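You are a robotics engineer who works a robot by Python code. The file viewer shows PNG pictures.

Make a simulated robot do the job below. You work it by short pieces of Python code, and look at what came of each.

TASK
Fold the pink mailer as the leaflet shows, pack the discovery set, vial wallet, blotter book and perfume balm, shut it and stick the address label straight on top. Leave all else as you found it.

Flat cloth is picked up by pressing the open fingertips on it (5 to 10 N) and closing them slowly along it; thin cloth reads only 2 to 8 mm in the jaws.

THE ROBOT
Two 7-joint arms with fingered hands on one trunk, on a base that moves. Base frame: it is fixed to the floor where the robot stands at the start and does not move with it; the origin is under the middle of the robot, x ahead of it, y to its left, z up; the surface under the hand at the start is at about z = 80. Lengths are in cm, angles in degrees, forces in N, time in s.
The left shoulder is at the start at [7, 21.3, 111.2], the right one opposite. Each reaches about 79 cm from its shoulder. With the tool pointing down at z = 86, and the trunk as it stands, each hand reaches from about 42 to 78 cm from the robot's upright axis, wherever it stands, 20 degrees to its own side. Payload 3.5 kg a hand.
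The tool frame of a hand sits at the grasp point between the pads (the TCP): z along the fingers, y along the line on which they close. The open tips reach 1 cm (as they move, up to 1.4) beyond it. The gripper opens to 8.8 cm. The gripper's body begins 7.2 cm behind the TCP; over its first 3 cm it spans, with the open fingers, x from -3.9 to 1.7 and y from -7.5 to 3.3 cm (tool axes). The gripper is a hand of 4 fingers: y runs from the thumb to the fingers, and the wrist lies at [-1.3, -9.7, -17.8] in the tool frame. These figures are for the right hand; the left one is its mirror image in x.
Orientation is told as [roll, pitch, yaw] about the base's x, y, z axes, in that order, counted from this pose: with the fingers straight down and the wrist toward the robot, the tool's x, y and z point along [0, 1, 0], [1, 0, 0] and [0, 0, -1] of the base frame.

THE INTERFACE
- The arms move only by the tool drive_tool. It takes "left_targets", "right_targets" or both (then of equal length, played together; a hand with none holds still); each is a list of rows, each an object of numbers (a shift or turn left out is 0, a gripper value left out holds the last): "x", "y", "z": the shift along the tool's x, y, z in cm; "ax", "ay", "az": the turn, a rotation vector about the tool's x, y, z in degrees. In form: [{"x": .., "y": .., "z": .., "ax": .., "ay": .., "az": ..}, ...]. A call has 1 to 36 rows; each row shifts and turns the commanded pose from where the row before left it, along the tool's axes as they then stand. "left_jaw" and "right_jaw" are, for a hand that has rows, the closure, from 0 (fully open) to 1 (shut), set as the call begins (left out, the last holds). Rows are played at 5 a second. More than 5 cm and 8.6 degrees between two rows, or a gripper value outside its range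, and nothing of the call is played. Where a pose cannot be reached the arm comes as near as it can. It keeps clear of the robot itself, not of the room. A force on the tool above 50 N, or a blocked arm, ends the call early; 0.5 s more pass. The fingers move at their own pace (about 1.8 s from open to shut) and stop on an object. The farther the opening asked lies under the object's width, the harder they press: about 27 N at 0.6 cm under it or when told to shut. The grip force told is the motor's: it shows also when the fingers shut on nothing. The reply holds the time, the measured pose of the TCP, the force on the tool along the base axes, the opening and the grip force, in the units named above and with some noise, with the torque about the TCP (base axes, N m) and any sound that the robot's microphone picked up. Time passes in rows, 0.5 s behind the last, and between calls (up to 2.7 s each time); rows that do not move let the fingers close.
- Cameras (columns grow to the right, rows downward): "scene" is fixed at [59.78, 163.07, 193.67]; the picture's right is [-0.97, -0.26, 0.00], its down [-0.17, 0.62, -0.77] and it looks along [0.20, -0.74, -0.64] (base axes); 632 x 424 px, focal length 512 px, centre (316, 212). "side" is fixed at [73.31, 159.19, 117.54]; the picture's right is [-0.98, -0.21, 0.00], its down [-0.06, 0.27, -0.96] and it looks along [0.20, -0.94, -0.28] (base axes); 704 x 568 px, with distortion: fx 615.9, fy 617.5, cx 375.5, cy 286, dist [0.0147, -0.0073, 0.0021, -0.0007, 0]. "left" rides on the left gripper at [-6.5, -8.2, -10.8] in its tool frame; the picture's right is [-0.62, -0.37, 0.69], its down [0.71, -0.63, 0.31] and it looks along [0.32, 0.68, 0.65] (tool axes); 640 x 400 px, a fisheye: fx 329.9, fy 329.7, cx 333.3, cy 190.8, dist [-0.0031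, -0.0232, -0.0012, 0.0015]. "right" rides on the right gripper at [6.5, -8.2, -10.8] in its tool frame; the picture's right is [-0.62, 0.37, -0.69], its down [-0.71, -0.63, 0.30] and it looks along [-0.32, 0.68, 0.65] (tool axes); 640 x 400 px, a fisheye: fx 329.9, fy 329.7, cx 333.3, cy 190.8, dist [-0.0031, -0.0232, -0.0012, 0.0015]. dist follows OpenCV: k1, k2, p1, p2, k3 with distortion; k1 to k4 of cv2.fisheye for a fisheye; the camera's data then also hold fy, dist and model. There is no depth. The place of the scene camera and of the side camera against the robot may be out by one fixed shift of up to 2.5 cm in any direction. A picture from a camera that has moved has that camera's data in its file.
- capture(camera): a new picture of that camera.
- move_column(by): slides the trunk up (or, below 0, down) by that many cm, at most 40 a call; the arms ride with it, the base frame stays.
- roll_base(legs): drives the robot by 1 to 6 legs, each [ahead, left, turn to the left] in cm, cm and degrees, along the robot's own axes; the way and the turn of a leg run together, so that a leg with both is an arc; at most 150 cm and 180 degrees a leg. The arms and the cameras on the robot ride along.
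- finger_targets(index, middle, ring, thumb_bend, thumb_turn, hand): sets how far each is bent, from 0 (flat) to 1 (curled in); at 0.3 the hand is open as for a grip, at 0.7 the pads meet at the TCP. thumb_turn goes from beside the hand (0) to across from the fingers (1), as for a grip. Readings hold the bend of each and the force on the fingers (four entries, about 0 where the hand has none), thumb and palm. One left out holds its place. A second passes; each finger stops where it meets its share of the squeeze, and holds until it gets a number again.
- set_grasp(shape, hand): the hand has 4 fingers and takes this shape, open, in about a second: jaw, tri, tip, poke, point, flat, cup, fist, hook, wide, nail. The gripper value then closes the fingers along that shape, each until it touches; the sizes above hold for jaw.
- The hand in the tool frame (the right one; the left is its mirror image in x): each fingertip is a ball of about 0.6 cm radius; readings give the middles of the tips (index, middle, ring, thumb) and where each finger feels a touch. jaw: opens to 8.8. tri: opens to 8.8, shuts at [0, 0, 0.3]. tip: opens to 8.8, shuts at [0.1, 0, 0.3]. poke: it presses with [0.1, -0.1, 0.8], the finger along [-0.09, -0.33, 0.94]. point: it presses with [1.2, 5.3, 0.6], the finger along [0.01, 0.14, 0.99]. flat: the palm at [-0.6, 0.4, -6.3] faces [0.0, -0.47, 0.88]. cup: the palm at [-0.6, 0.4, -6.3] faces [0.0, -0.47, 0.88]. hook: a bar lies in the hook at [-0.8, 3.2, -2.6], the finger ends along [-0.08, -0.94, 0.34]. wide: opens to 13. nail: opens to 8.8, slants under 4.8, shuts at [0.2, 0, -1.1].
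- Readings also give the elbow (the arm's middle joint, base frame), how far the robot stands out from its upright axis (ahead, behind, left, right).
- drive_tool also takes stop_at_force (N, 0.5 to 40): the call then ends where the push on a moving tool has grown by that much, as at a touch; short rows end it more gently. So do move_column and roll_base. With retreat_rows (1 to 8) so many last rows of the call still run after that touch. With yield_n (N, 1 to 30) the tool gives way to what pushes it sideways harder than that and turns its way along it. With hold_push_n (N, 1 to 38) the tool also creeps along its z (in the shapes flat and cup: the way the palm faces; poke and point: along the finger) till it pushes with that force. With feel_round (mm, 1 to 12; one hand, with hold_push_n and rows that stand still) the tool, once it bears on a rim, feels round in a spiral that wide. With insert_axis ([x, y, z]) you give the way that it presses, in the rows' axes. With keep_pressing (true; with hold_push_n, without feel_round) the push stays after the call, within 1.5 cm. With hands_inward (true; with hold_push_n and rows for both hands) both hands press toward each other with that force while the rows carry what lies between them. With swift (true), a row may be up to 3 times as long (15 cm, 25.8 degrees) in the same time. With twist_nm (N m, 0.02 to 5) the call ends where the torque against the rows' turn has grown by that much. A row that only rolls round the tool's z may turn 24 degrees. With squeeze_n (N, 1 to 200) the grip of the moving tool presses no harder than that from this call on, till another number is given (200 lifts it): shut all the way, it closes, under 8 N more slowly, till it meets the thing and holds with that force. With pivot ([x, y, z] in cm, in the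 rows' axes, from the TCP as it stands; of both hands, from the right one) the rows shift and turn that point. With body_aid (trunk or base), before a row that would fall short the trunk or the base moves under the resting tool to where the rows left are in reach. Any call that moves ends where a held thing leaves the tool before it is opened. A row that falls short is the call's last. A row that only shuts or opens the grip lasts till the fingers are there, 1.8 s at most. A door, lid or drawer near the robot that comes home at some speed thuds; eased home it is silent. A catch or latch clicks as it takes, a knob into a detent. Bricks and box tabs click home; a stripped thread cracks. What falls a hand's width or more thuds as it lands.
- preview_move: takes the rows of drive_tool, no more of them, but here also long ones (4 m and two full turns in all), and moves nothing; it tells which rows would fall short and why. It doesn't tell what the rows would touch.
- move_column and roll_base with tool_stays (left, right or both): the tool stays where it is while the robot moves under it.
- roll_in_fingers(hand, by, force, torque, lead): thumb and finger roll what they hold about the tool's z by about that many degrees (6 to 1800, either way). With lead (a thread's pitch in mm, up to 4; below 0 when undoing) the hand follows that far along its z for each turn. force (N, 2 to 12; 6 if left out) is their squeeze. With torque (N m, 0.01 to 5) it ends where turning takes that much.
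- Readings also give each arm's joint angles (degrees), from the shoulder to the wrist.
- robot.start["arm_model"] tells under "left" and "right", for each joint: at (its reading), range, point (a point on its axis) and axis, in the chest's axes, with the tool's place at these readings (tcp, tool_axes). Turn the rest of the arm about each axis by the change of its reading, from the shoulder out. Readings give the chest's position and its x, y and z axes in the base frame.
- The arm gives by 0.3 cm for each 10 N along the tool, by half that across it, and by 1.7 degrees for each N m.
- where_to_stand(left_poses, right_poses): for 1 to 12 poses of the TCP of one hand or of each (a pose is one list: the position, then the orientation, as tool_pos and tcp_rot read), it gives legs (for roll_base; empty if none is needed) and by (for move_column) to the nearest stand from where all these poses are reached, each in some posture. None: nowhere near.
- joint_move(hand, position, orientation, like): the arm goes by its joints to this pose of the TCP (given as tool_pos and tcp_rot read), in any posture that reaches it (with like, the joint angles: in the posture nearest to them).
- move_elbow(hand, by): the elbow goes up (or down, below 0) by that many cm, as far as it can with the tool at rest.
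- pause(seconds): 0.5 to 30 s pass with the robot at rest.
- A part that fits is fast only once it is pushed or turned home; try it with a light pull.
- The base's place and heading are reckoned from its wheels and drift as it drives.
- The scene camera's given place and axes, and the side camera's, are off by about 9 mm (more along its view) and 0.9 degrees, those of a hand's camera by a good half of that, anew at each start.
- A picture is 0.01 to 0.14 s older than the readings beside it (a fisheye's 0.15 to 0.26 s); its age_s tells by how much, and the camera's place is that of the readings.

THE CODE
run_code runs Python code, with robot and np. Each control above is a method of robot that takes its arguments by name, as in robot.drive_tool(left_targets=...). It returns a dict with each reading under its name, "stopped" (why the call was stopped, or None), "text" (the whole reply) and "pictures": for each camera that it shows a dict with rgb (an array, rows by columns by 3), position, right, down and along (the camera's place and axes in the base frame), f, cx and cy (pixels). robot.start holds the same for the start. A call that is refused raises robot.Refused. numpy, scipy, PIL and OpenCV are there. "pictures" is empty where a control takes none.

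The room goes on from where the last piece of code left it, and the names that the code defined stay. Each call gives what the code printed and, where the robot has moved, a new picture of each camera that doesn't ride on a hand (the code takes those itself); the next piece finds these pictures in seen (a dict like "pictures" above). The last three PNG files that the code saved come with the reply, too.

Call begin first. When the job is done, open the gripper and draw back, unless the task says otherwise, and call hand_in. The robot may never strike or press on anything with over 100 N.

Request:
begin()

```text
The code runs in /workdir/runs/start0.
time: 0.0
left_tool_pos: [49.22, 30.81, 109.93]
left_tcp_rot: [0.0, 0.0, 0.0]
left_ft_force: [-0.6, 0.0, 1.1]
left_ft_torque: [0.02, 0.02, -0.04]
left_opening: 8.74
left_grasp_force: 0.0
left_shape: jaw
left_bend: [0.3, 0.3, 0.3, 0.3, 0.97]
left_finger forces: [0.1, 0.0, 0.0, 0.0, 0.0, 0.0]
left_fingertips: [[-0.58, 4.94, 0.21], [0.88, 4.98, 0.28], [2.29, 4.93, 0.04], [0.01, -5.07, 0.03]]
left_joint angles: [164.6, 48.3, 35.3, 107.9, 59.4, -15.5, -38.0]
left_elbow: [14.85, 42.29, 130.71]
right_tool_pos: [50.63, -14.22, 109.91]
right_tcp_rot: [0.0, 0.2, 0.0]
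right_ft_force: [-0.4, 0.1, 0.8]
right_ft_torque: [0.04, 0.01, -0.02]
right_opening: 8.77
right_grasp_force: 0.0
right_shape: jaw
right_bend: [0.3, 0.3, 0.3, 0.3, 0.97]
right_finger forces: [0.0, 0.0, 0.0, 0.0, 0.1, 0.0]
right_fingertips: [[0.49, 4.92, 0.2], [-0.9, 5.06, 0.32], [-2.29, 5.0, -0.01], [-0.03, -5.02, 0.1]]
right_joint angles: [157.7, 23.0, 44.2, 108.8, 50.9, -16.9, -9.8]
right_elbow: [19.37, -30.97, 136.4]
trunk travel left (down, up): [-67.5, 16.5]
robot x, y, heading: [-0.44, 0.15, -0.2]
stands out: [57.0, 26.5, 50.2, 38.0]
chest position: [0.25, 0.14, 111.14]
chest axes: [[1.0, 0.0, -0.0026], [0.0, 1.0, -0.0007], [0.0026, 0.0007, 1.0]]
at 0 s; pictures: scene, side
```

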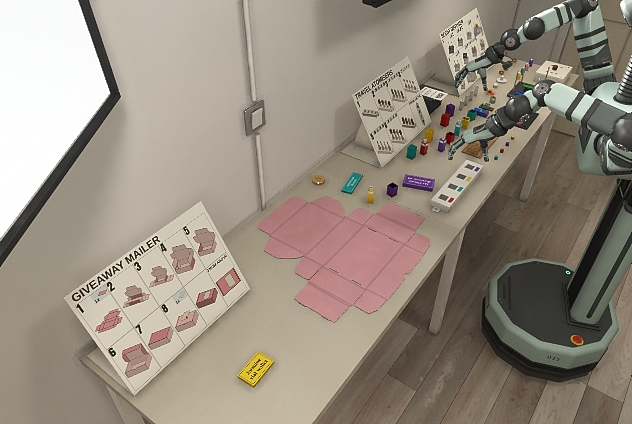

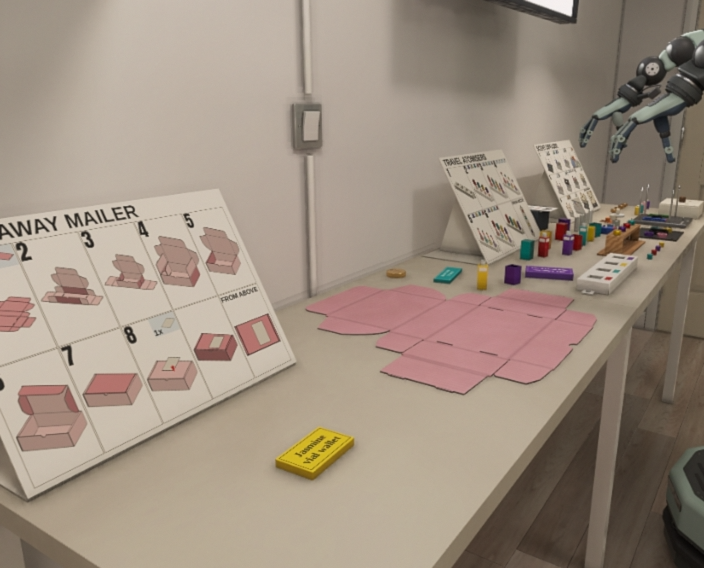

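```python
import numpy as np, cv2
from PIL import Image
print(robot.start.keys())
print(robot.start['arm_model'])
def save(img,name,scale=1,crop=None):
    a=img
    if crop is not None:
        x0,y0,x1,y1=crop; a=a[y0:y1,x0:x1]
    im=Image.fromarray(np.ascontiguousarray(a).astype(np.uint8))
    if scale!=1: im=im.resize((int(im.width*scale),int(im.height*scale)),Image.LANCZOS)
    im.save(name)
P0=robot.start['pictures']
for k,v in P0.items(): print(k,{a:b for a,b in v.items() if a!='rgb'})
save(P0['scene']['rgb'],'a.png',2.5)
l=robot.capture(camera='left'); r=robot.capture(camera='right')
print(l.keys())
print({a:b for a,b in l['pictures']['left'].items() if a!='rgb'})
save(l['pictures']['left']['rgb'],'b.png',2)
save(r['pictures']['right']['rgb'],'c.png',2)
```

```text
dict_keys(['stopped', 'text', 'time', 'left_tool_pos', 'left_tcp_rot', 'left_ft_force', 'left_ft_torque', 'left_opening', 'left_grasp_force', 'left_shape', 'left_bend', 'left_finger forces', 'left_fingertips', 'left_joint angles', 'left_elbow', 'right_tool_pos', 'right_tcp_rot', 'right_ft_force', 'right_ft_torque', 'right_opening', 'right_grasp_force', 'right_shape', 'right_bend', 'right_finger forces', 'right_fingertips', 'right_joint angles', 'right_elbow', 'trunk travel left (down, up)', 'robot x, y, heading', 'stands out', 'chest position', 'chest axes', 'pictures', 'arm_model'])
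{'left': {'at': [164.6, 48.32, 35.26, 107.89, 59.38, -15.47, -37.95], 'range': [[-66.0, 170.0], [-23.0, 147.0], [-147.0, 147.0], [2.0, 144.0], [-84.0, 84.0], [-115.0, 115.0], [-172.0, 172.0]], 'point': [[6.72, 14.46, 0.04], [6.72, 21.21, 0.05], [8.26, 27.82, 5.73], [14.49, 42.13, 19.57], [33.58, 30.66, 21.38], [39.01, 31.86, 16.76], [42.34, 31.86, 12.38]], 'axis': [[0.0, -1.0, -0.0007], [-0.9648, -0.0002, 0.2631], [-0.175, -0.7465, -0.642], [0.3964, 0.5435, -0.7399], [0.4434, 0.5924, 0.6727], [0.4899, -0.7886, 0.3716], [-0.6052, -0.0008, 0.7961]], 'slides': [False, False, False, False, False, False, False], 'tcp': [48.77, 30.61, -0.99], 'tool_axes': [[-0.0004, 1.0, 0.0007], [1.0, 0.0004, 0.0042], [0.0042, 0.0007, -1.0]]}, 'right': {'at': [157.72, 23.0, 44.19, 108.8, 50.88, -16.85, -9.8], 'range': [[-66.0, 170.0], [-23.0, 147.0], [-147.0, 147.0], [2.0, 144.0], [-84.0, 84.0], [-115.0, 115.0], [-172.0, 172.0]], 'point': [[6.72, -14.62, 0.02], [6.72, -21.37, 0.02], [9.79, -24.83, 7.56], [19.17, -31.06, 25.12], [34.44, -15.28, 20.99], [40.27, -15.63, 16.72], [43.6, -15.63, 12.35]], 'axis': [[0.0, -1.0, -0.0007], [0.9263, 0.0003, -0.3768], [0.3468, -0.3913, 0.8524], [-0.5401, 0.6596, 0.5226], [-0.5755, 0.1637, -0.8013], [-0.1357, -0.9853, -0.1038], [0.605, 0.0006, -0.7962]], 'slides': [False, False, False, False, False, False, False], 'tcp': [50.03, -14.36, -1.02], 'tool_axes': [[0.0001, 1.0, 0.0008], [1.0, -0.0001, 0.004], [0.004, 0.0008, -1.0]]}}
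scene {'position': array([ 59.78, 163.07, 193.67]), 'right': array([-0.9657, -0.2597,  0.    ]), 'down': array([-0.1672,  0.6216, -0.7653]), 'along': array([ 0.1987, -0.739 , -0.6437]), 'f': 511.6, 'cx': 316.0, 'cy': 212.0, 'age_s': 0.101}
right {'position': array([ 42.38,  -7.59, 120.71]), 'right': array([ 0.3691, -0.6208,  0.6916]), 'down': array([-0.6316, -0.7134, -0.3033]), 'along': array([ 0.6818, -0.3249, -0.6554]), 'f': 329.9, 'cx': 333.3, 'cy': 190.8, 'fy': 329.7, 'dist': array([-0.0031, -0.0232, -0.0012,  0.0015]), 'model': 'fisheye', 'age_s': 0.214}
left {'position': array([ 41.2 ,  24.16, 120.7 ]), 'right': array([-0.3687, -0.6197, -0.6928]), 'down': array([-0.6305,  0.7144, -0.3034]), 'along': array([ 0.683 ,  0.3249, -0.6541]), 'f': 329.9, 'cx': 333.3, 'cy': 190.8, 'fy': 329.7, 'dist': array([-0.0031, -0.0232, -0.0012,  0.0015]), 'model': 'fisheye', 'age_s': 0.198}
side {'position': array([ 73.31, 159.19, 117.54]), 'right': array([-0.9772, -0.2122,  0.    ]), 'down': array([-0.0586,  0.27  , -0.9611]), 'along': array([ 0.2039, -0.9392, -0.2763]), 'f': 615.9, 'cx': 375.5, 'cy': 286.0, 'fy': 617.5, 'dist': array([ 0.0147, -0.0073,  0.0021, -0.0007,  0.    ]), 'model': 'radial', 'age_s': 0.101}
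dict_keys(['stopped', 'text', 'taken', 'pictures'])
{'position': array([ 41.2 ,  24.16, 120.7 ]), 'right': array([-0.3687, -0.6197, -0.6928]), 'down': array([-0.6305,  0.7144, -0.3034]), 'along': array([ 0.683 ,  0.3249, -0.6541]), 'f': 329.9, 'cx': 333.3, 'cy': 190.8, 'fy': 329.7, 'dist': array([-0.0031, -0.0232, -0.0012,  0.0015]), 'model': 'fisheye', 'age_s': 0.198}
at 0 s; pictures: a.png, b.png, c.png
```

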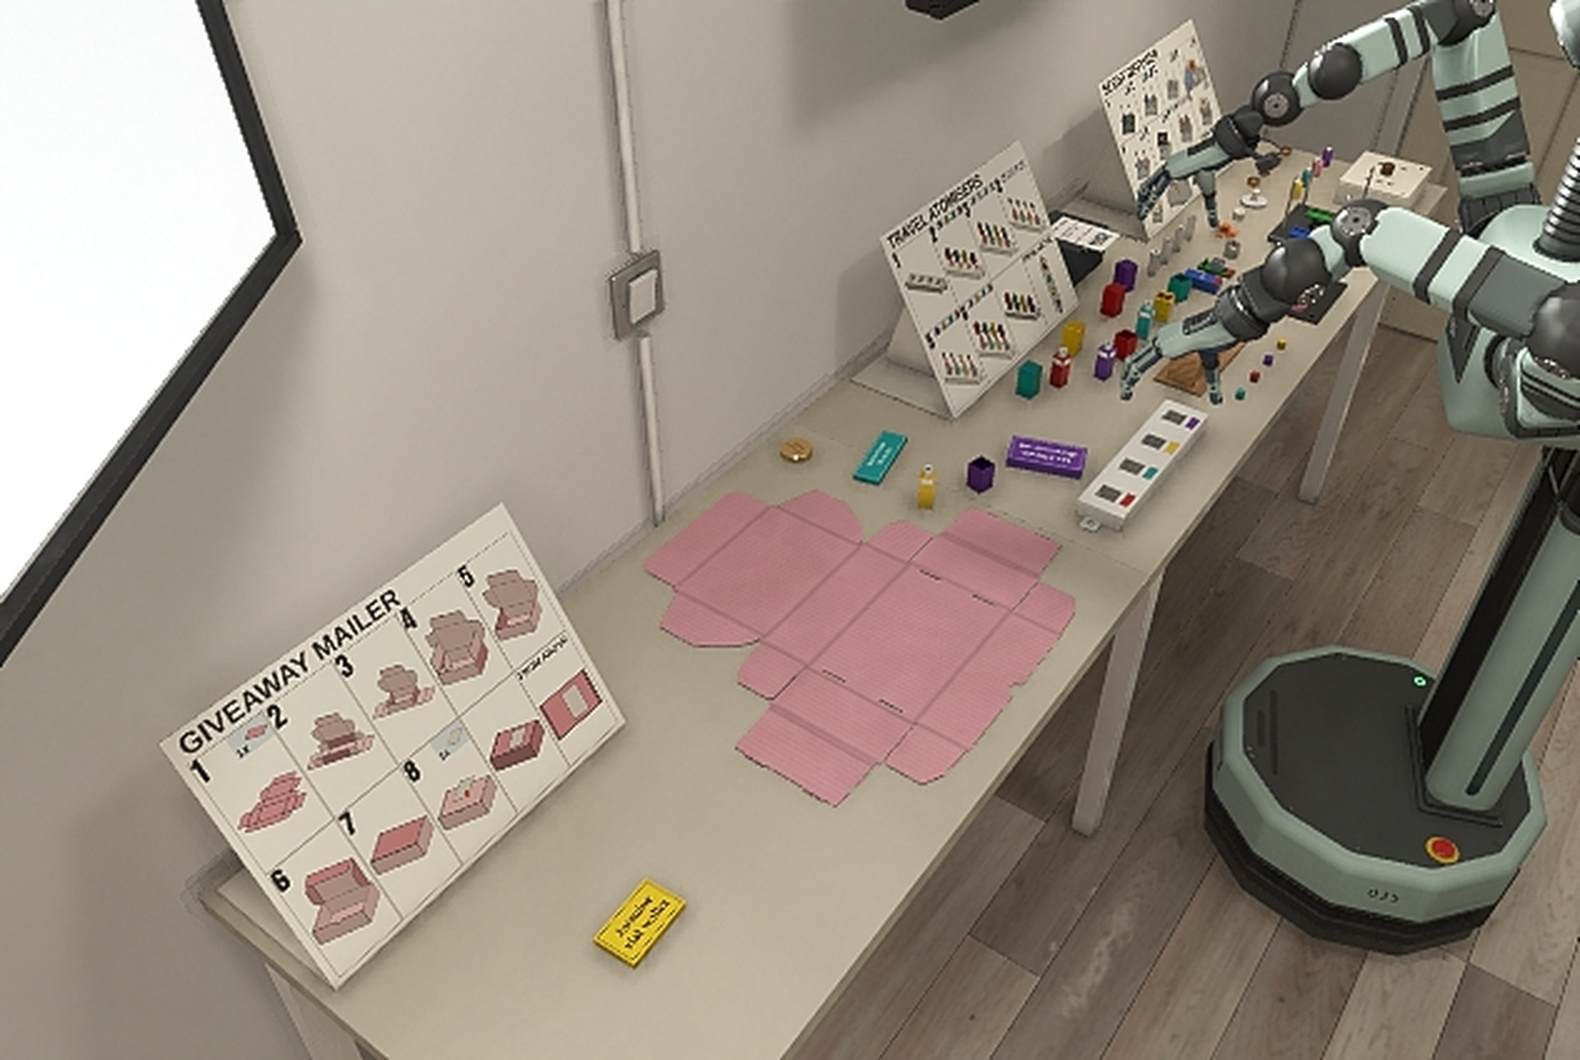

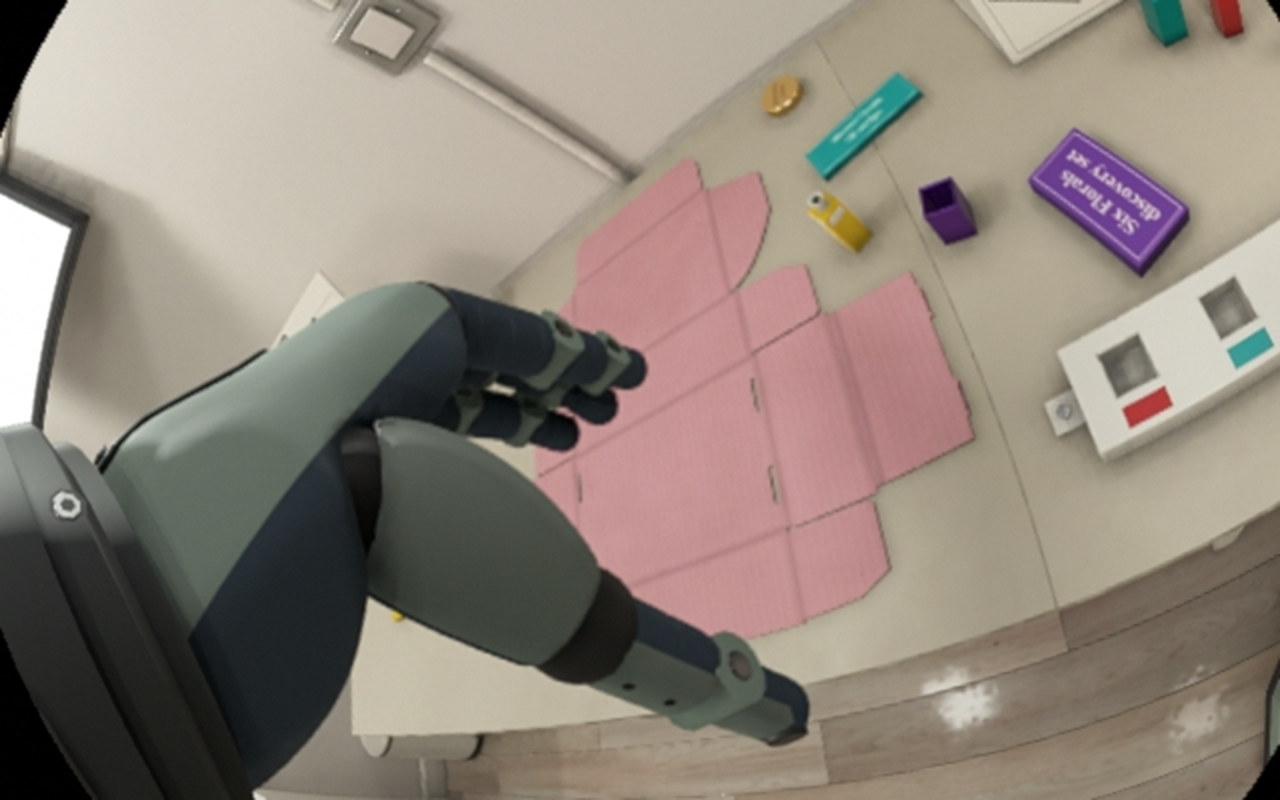

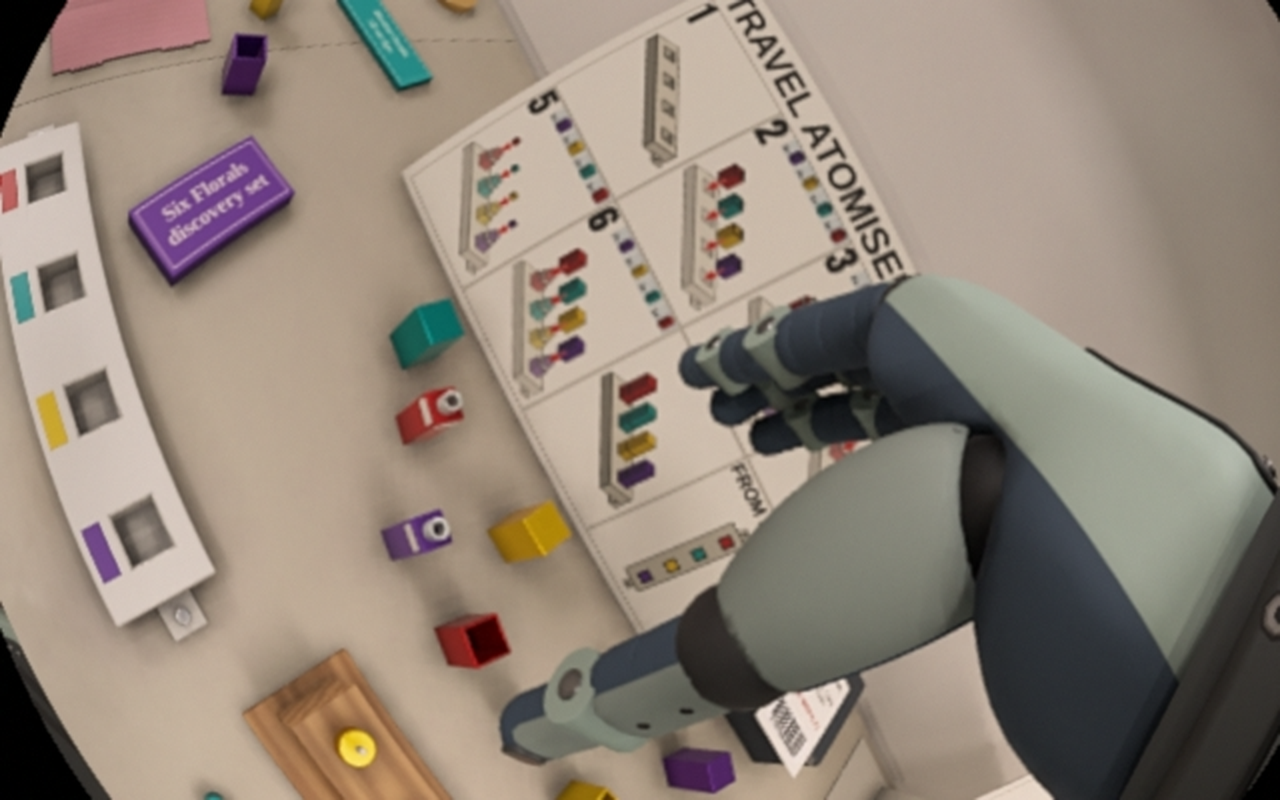

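```python
from scipy.spatial.transform import Rotation as Rot, Slerp
B0=np.array([[0,1,0],[1,0,0],[0,0,-1.]]).T
def R_from_rpy(rpy): return Rot.from_euler('xyz',rpy,degrees=True).as_matrix()@B0
def rpy_from_R(R): return Rot.from_matrix(R@B0.T).as_euler('xyz',degrees=True)
def cam_R(c):
    M=np.array([c['right'],c['down'],c['along']]).T
    U,S,Vt=np.linalg.svd(M); return U@Vt
def ray(c,uv):
    uv=np.array(uv,float).reshape(-1,1,2)
    K=np.array([[c['f'],0,c['cx']],[0,c.get('fy',c['f']),c['cy']],[0,0,1]])
    if c.get('model')=='fisheye':
        x=(uv[:,0,0]-K[0,2])/K[0,0]; y=(uv[:,0,1]-K[1,2])/K[1,1]
        td=np.hypot(x,y); t=td.copy(); k=c['dist']
        for i in range(10):
            f=t*(1+k[0]*t**2+k[1]*t**4+k[2]*t**6+k[3]*t**8)-td
            df=1+3*k[0]*t**2+5*k[1]*t**4+7*k[2]*t**6+9*k[3]*t**8
            t-=f/df
        s=np.sin(t)/np.maximum(td,1e-9)
        d=np.c_[x*s,y*s,np.cos(t)]
    else:
        p=cv2.undistortPoints(uv,K,np.array(c.get('dist',np.zeros(5)),float)).reshape(-1,2)
        d=np.c_[p,np.ones(len(p))]
    d=d@cam_R(c).T
    return d/np.linalg.norm(d,axis=1,keepdims=True)
def proj(c,X):
    X=np.array(X,float).reshape(-1,3)
    p=(X-c['position'])@cam_R(c)
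    fx=c['f'];fy=c.get('fy',fx)
    if c.get('model')=='fisheye':
        r=np.hypot(p[:,0],p[:,1]); t=np.arctan2(r,p[:,2]);k=c['dist']
        td=t*(1+k[0]*t**2+k[1]*t**4+k[2]*t**6+k[3]*t**8)
        s=td/np.maximum(r,1e-9)
        return np.c_[fx*p[:,0]*s+c['cx'],fy*p[:,1]*s+c['cy']]
    x=p[:,0]/p[:,2];y=p[:,1]/p[:,2]
    if 'dist' in c:
        k1,k2,p1,p2,k3=c['dist']; r2=x*x+y*y; q=1+k1*r2+k2*r2**2+k3*r2**3
        x,y=x*q+2*p1*x*y+p2*(r2+2*x*x), y*q+p1*(r2+2*y*y)+2*p2*x*y
    return np.c_[fx*x+c['cx'],fy*y+c['cy']]
def onz(c,uv,z=80):
    d=ray(c,uv); t=(z-c['position'][2])/d[:,2]
    return c['position']+d*t[:,None]
def warp(c,O,U,V,w,h,res=20):
    # O top-left corner, U right unit, V down unit; w,h in cm
    W=int(w*res);H=int(h*res)
    uu,vv=np.meshgrid(np.arange(W)/res,np.arange(H)/res)
    X=np.array(O)[None]+uu.reshape(-1,1)*np.array(U)[None]+vv.reshape(-1,1)*np.array(V)[None]
    p=proj(c,X).astype(np.float32)
    return cv2.remap(c['rgb'],p[:,0].reshape(H,W),p[:,1].reshape(H,W),cv2.INTER_CUBIC)
def topview(c,x0,x1,y0,y1,z=80,res=15,grid=5):
    # up = +x, left = +y
    im=warp(c,[x1,y1,z],[0,-1,0],[-1,0,0],y1-y0,x1-x0,res).copy()
    if grid:
        ov=im.copy()
        for x in np.arange(np.ceil(x0/grid)*grid,x1+1e-6,grid):
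            v=int(round((x1-x)*res)); cv2.line(ov,(0,v),(im.shape[1],v),(0,0,255),1); cv2.putText(im,'%g'%x,(2,v-2),0,0.45,(0,0,200),1,cv2.LINE_AA);cv2.putText(ov,'%g'%x,(2,v-2),0,0.45,(0,0,200),1,cv2.LINE_AA)
        for y in np.arange(np.ceil(y0/grid)*grid,y1+1e-6,grid):
            u=int(round((y1-y)*res)); cv2.line(ov,(u,0),(u,im.shape[0]),(0,0,255),1); cv2.putText(im,'%g'%y,(u+2,12),0,0.45,(0,0,200),1,cv2.LINE_AA);cv2.putText(ov,'%g'%y,(u+2,12),0,0.45,(0,0,200),1,cv2.LINE_AA)
        im=cv2.addWeighted(im,0.75,ov,0.25,0)
    return im
np.set_printoptions(precision=2,suppress=True,linewidth=150)
save(P0['side']['rgb'],'a.png',4,(0,180,310,510))
save(topview(P0['scene'],25,105,-60,130,res=8,grid=10),'b.png')
save(topview(P0['left'],30,105,0,95,res=13),'c.png')
```

```text
at 0 s; pictures: a.png, b.png, c.png
```

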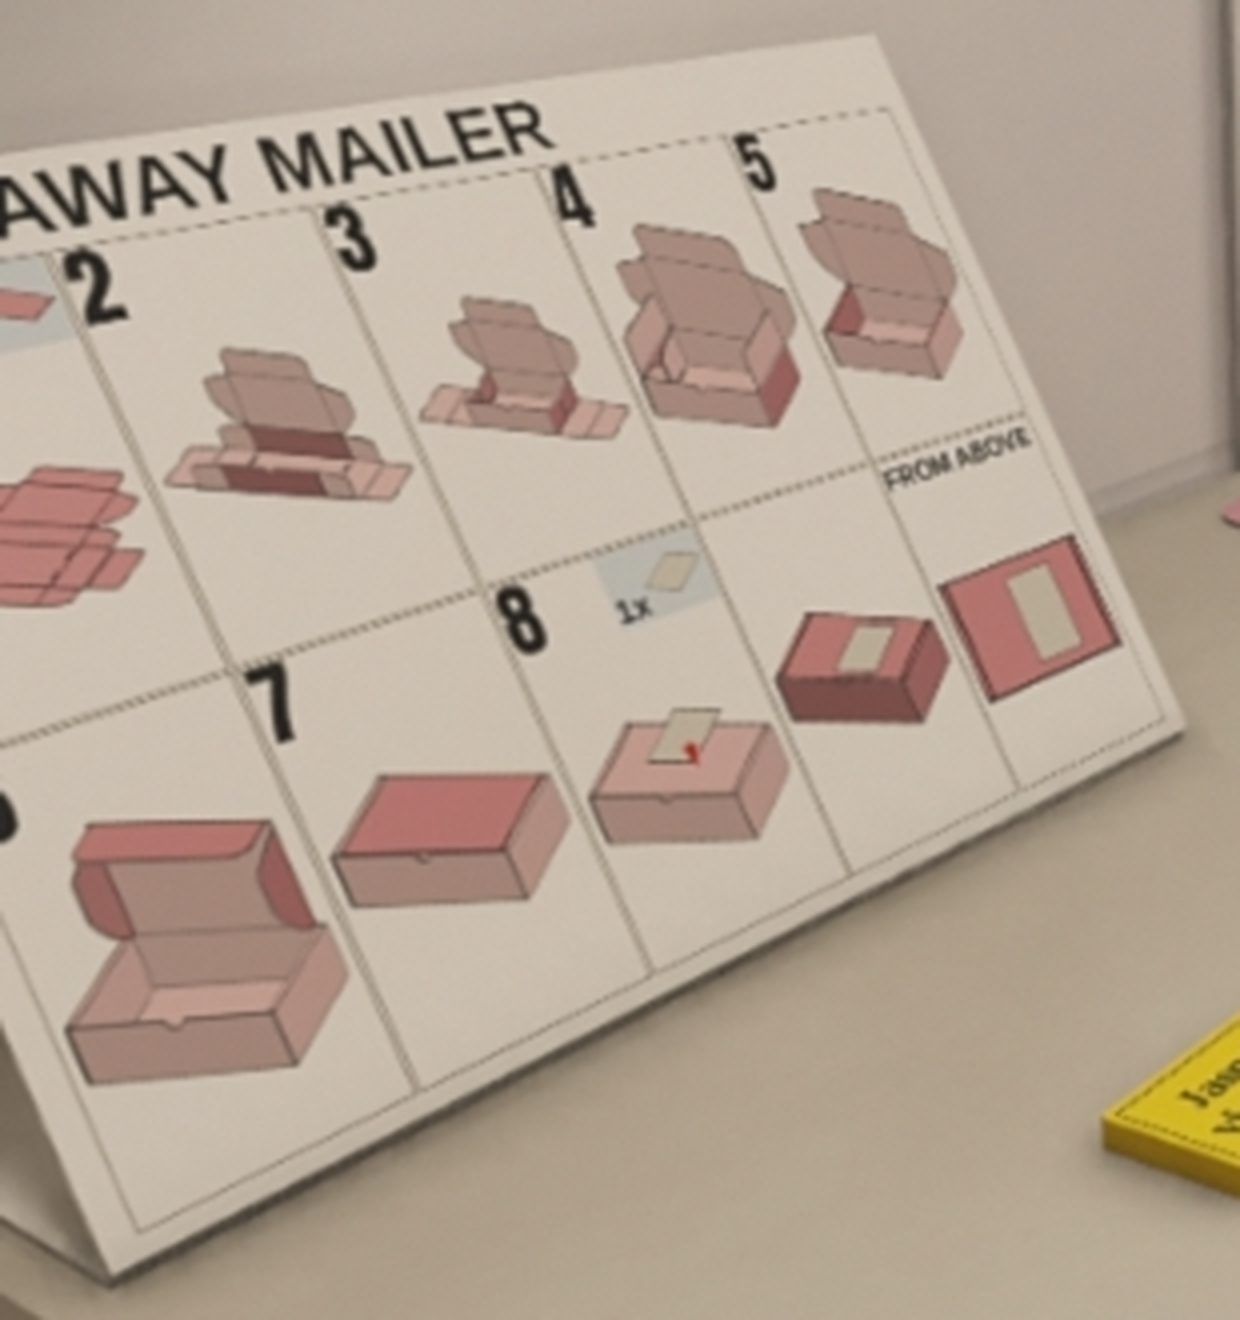

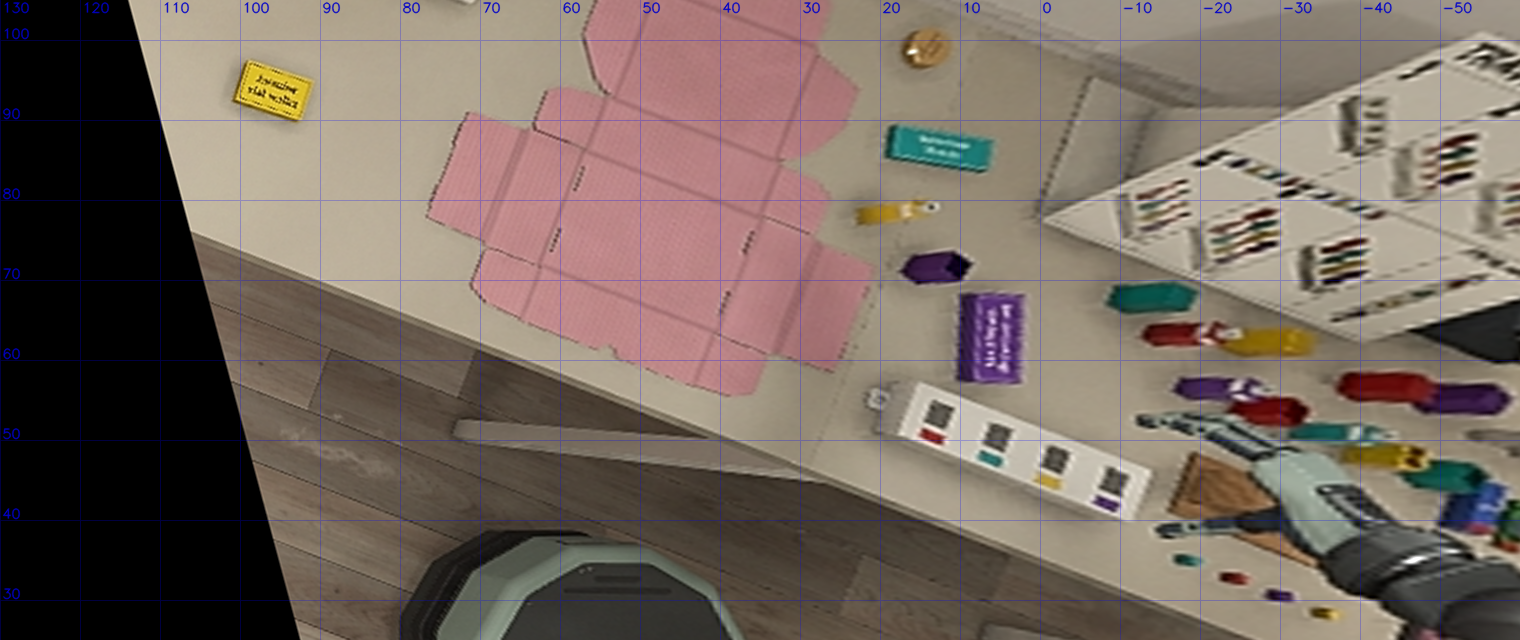

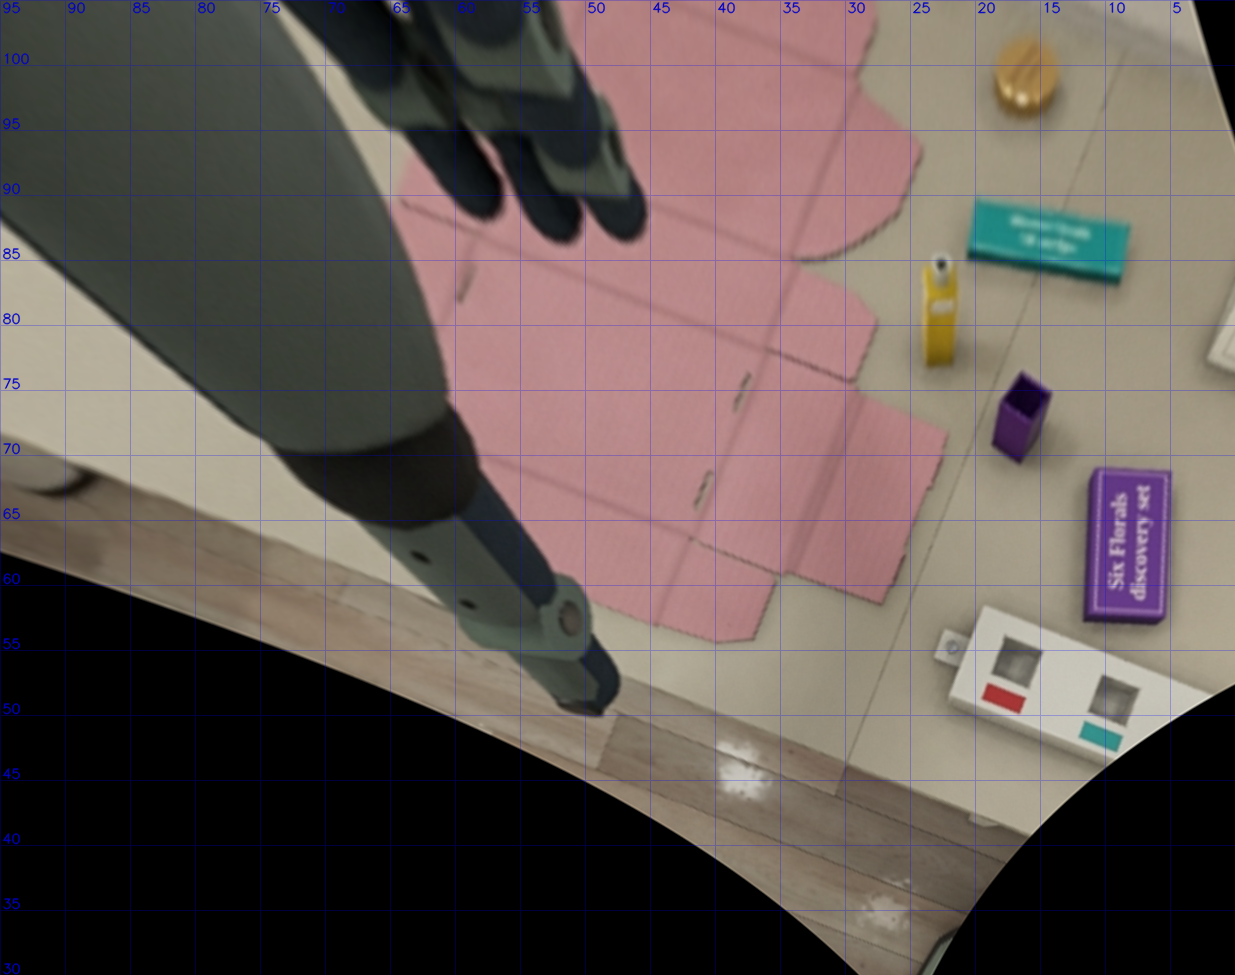

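```python
TH=np.radians(-21.0)
RT=np.array([[np.cos(TH),-np.sin(TH),0],[np.sin(TH),np.cos(TH),0],[0,0,1]])  # table->base
def camT(c):
    d=dict(c)
    for k in ['position','right','down','along']: d[k]=RT.T@np.array(c[k])
    return d
save(topview(camT(P0['scene']),25,100,-60,150,res=7.5,grid=10),'a.png')
save(topview(camT(P0['scene']),28,98,20,110,res=14,grid=5),'b.png')
save(P0['side']['rgb'],'c.png',4,(290,240,660,410))
```

```text
at 0 s; pictures: a.png, b.png, c.png
```

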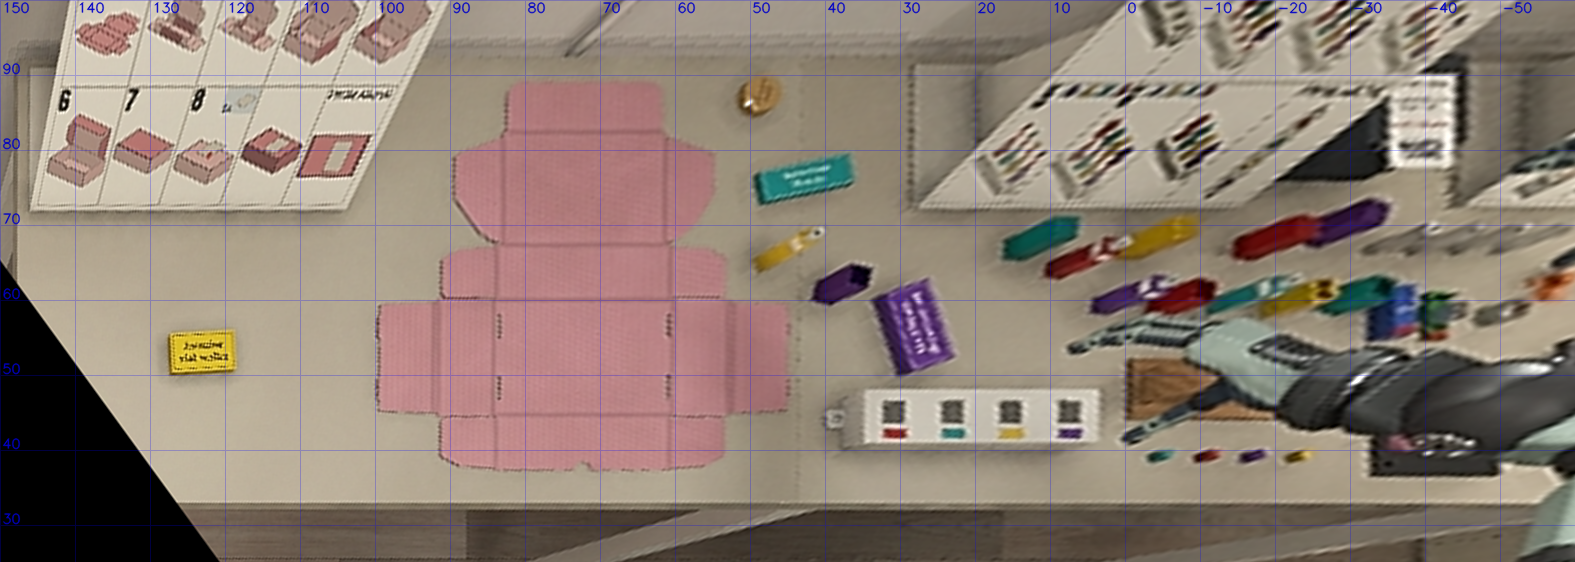

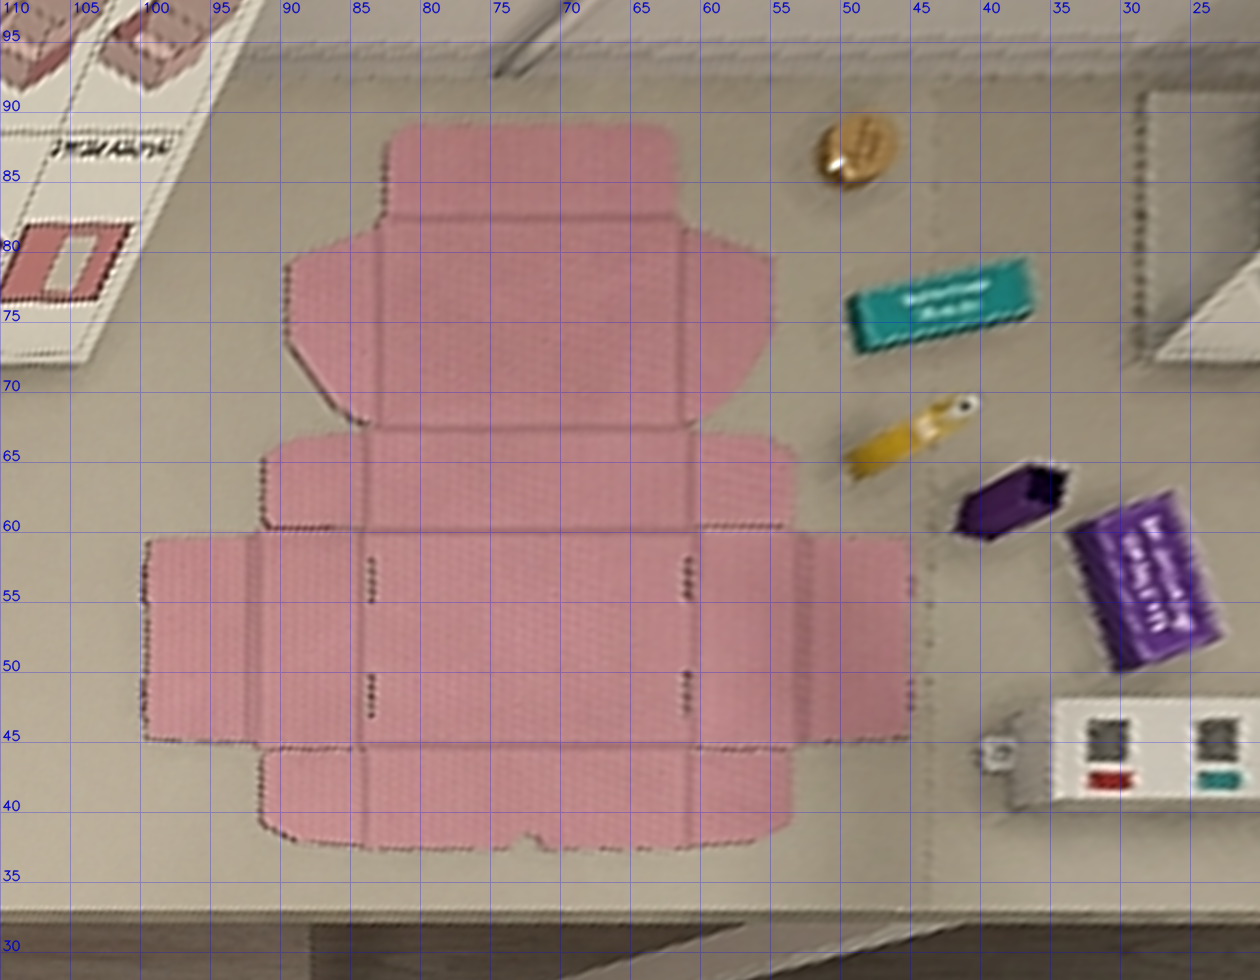

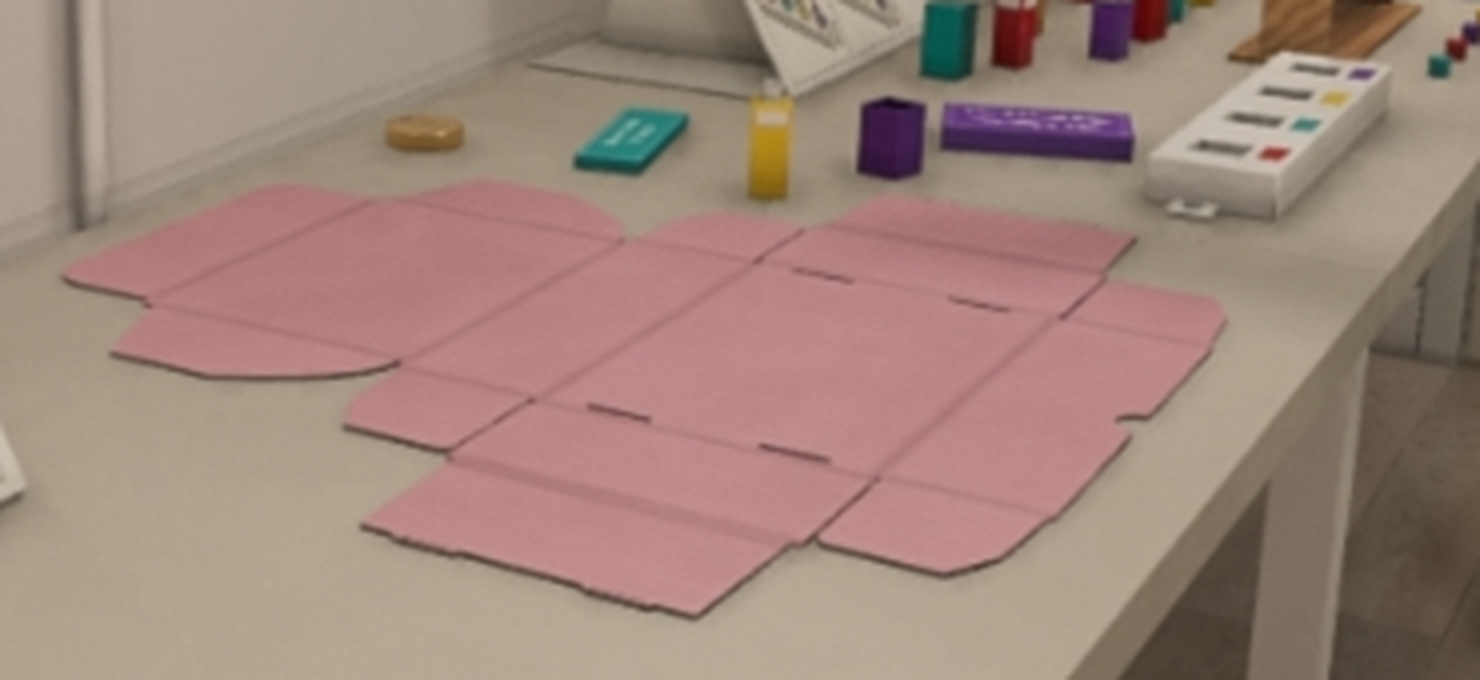

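```python
ST={}
def upd(r):
    for k,v in r.items():
        if k not in('pictures',): ST[k]=v
    return r
def poseT(h):
    return RT.T@np.array(ST[h+'_tool_pos']), RT.T@R_from_rpy(ST[h+'_tcp_rot'])
def show(hs=('left','right')):
    for h in hs:
        p,R=poseT(h)
        print(h,'p',p,'rpy',rpy_from_R(R),'F',RT.T@np.array(ST[h+'_ft_force']),'open',ST[h+'_opening'],'grip',ST[h+'_grasp_force'],'ff',ST[h+'_finger forces'])
    if ST.get('stopped'): print('STOPPED',ST['stopped'])
def baseT():
    b=ST['robot x, y, heading']; p=RT.T@np.array([b[0],b[1],0]); return p[0],p[1],b[2]-np.degrees(TH)
upd(robot.start)
r=upd(robot.roll_base(legs=[[0,0,-20.8],[0,75,0]]))
print(r['text']); show(); print(baseT())
```

```text
time: 5.6
left_tool_pos: [83.86, 81.5, 109.88]
left_tcp_rot: [-0.1, 0.1, -20.7]
left_ft_force: [-0.8, 0.3, 0.3]
left_ft_torque: [-0.02, 0.0, 0.0]
left_opening: 8.74
left_grasp_force: 0.1
left_shape: jaw
left_bend: [0.3, 0.3, 0.3, 0.3, 0.97]
left_finger forces: [0.1, 0.0, 0.1, 0.0, 0.1, 0.0]
left_fingertips: [[-0.58, 4.94, 0.21], [0.88, 4.98, 0.28], [2.29, 4.93, 0.04], [0.01, -5.07, 0.03]]
left_joint angles: [164.6, 48.3, 35.2, 107.9, 59.4, -15.6, -38.0]
left_elbow: [55.64, 104.43, 130.82]
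right_tool_pos: [69.32, 39.0, 109.9]
right_tcp_rot: [0.0, 0.1, -20.5]
right_ft_force: [0.2, 0.2, 0.0]
right_ft_torque: [0.02, 0.02, 0.0]
right_opening: 8.77
right_grasp_force: 0.0
right_shape: jaw
right_bend: [0.3, 0.3, 0.3, 0.3, 0.97]
right_finger forces: [0.1, 0.0, 0.0, 0.0, 0.1, 0.0]
right_fingertips: [[0.49, 4.92, 0.2], [-0.9, 5.06, 0.32], [-2.29, 5.0, -0.01], [-0.03, -5.02, 0.1]]
right_joint angles: [157.7, 23.0, 44.2, 108.8, 50.9, -16.9, -9.8]
right_elbow: [34.23, 34.25, 136.41]
trunk travel left (down, up): [-67.5, 16.5]
robot x, y, heading: [26.82, 69.73, -20.7]
stands out: [57.0, 26.5, 50.0, 38.1]
chest position: [27.2, 70.01, 111.17]
chest axes: [[0.9362, -0.3515, -0.0025], [0.3515, 0.9362, 0.0002], [0.0023, -0.0011, 1.0]]
left p [ 49.08 106.14 109.88] rpy [-0.1  0.1  0.3] F [-0.85 -0.01  0.3 ] open 8.74 grip 0.1 ff [0.1, 0.0, 0.1, 0.0, 0.1, 0.0]
right p [ 50.74  61.25 109.9 ] rpy [0.  0.1 0.5] F [0.12 0.26 0.  ] open 8.77 grip 0.0 ff [0.1, 0.0, 0.0, 0.0, 0.1, 0.0]
(np.float64(0.04962991686116207), np.float64(74.70999154645483), np.float64(0.3000000000000007))
at 6 s; pictures: scene, side
```

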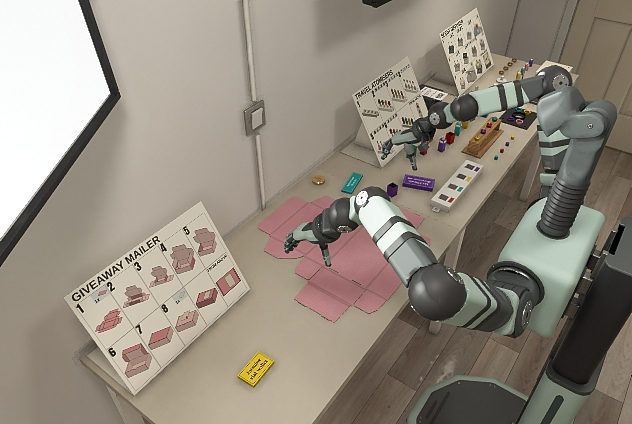

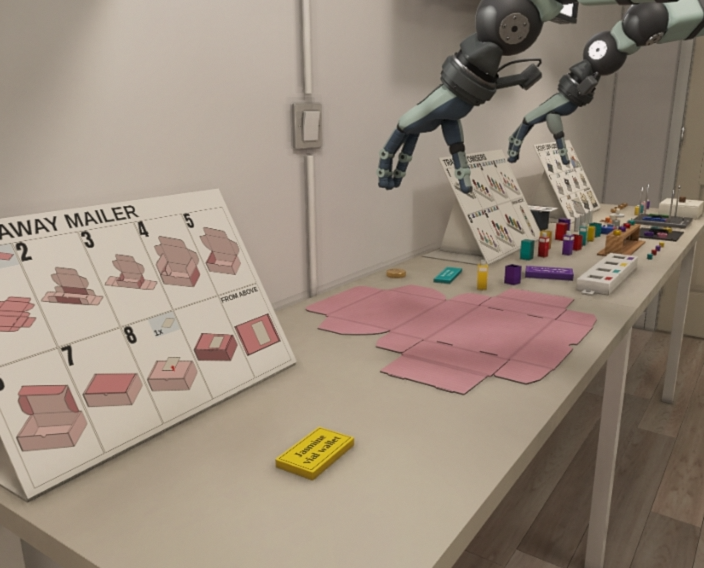

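```python
def Rr(r=0,p=0,y=0): return R_from_rpy([r,p,y])
def rows_from(p0,R0,poses):
    rows=[]
    for p,R in poses:
        d=R0.T@(np.array(p)-p0); a=Rot.from_matrix(R0.T@R).as_rotvec(degrees=True)
        rows.append(dict(x=float(d[0]),y=float(d[1]),z=float(d[2]),ax=float(a[0]),ay=float(a[1]),az=float(a[2])))
        p0,R0=np.array(p,float),R
    return rows
def nseg(p0,R0,p,R,ds,da):
    return max(1,int(np.ceil(np.linalg.norm(np.array(p)-p0)/ds-1e-6)),int(np.ceil(np.degrees(Rot.from_matrix(R0.T@R).magnitude())/da-1e-6)))
def interp(p0,R0,p,R,n):
    rv=Rot.from_matrix(R0.T@R).as_rotvec()
    return [(p0+(np.array(p)-p0)*(i/n),R0@Rot.from_rotvec(rv*i/n).as_matrix()) for i in range(1,n+1)]
LOG=[]
def run(paths,jaw=None,**kw):
    # paths: {hand:[(p,R),...]} equal lengths, table frame
    n=len(next(iter(paths.values())))
    rows={h:rows_from(*poseT(h),paths[h]) for h in paths}
    r=None
    for i in range(0,n,36):
        a={h+'_targets':rows[h][i:i+36] for h in rows}
        if jaw:
            for h in jaw: a[h+'_jaw']=jaw[h]
        r=upd(robot.drive_tool(**a,**kw)); LOG.append(r['text'])
        ex=[l for l in r['text'].split('\n') if ':' not in l or not any(l.startswith(s) for s in('time','left_','right_','trunk','robot x','stands','chest'))]
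        if ex: print('  >>',' | '.join(ex))
        if r['stopped']: break
    return r
def plan(wps,ds=3,da=7):
    # wps: {hand:[(p or None,R or None),...]}
    cur={h:poseT(h) for h in wps}; out={h:[] for h in wps}
    for k in range(len(next(iter(wps.values())))):
        tg={}
        for h in wps:
            p,R=wps[h][k]
            tg[h]=(cur[h][0] if p is None else np.array(p,float), cur[h][1] if R is None else R)
        n=max(nseg(*cur[h],*tg[h],ds,da) for h in wps)
        for h in wps: out[h]+=interp(*cur[h],*tg[h],n); cur[h]=tg[h]
    return out
def go(h,p=None,R=None,ds=3,da=7,jaw=None,**kw):
    return run(plan({h:[(p,R)]},ds,da),jaw=None if jaw is None else {h:jaw},**kw)
def gow(h,wps,ds=3,da=7,jaw=None,**kw):
    return run(plan({h:wps},ds,da),jaw=None if jaw is None else {h:jaw},**kw)
def rel(h,d,**kw): return go(h,poseT(h)[0]+np.array(d,float),None,**kw)
def prev(h,wps,full=False):
    pl=plan({h:wps},15,25)[h]
    r=robot.preview_move(**{h+'_targets':rows_from(*poseT(h),pl)})
    print(r['text'][:900]); return r
def cap(name):
    return camT(robot.capture(camera=name)['pictures'][name])
prev('left',[([52,112,112],Rr(0,-20,45))])
go('left',[52,112,112],Rr(0,-20,45)); show()
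c=cap('left'); save(c['rgb'],'a.png',2.2)
```

```text
every row is in reach
left fingertips at the last pose, as now bent (base frame): [[93.1, 87.5, 113.6], [92.7, 88.8, 113.5], [92.0, 90.1, 113.8], [84.4, 84.1, 110.3]]
  >> left joints allow a turn about the tool's z of: [260.0, -210.0]
left p [ 51.89 111.96 111.97] rpy [  0.1 -19.9  45. ] F [-0.26  0.12 -0.8 ] open 8.74 grip 0.1 ff [0.0, 0.0, 0.1, 0.0, 0.1, 0.1]
right p [ 50.66  61.34 110.05] rpy [-0.1  0.1  0.5] F [-0.04 -0.45  0.5 ] open 8.77 grip 0.0 ff [0.0, 0.0, 0.1, 0.0, 0.0, 0.0]
at 8 s; pictures: scene, side, a.png
```

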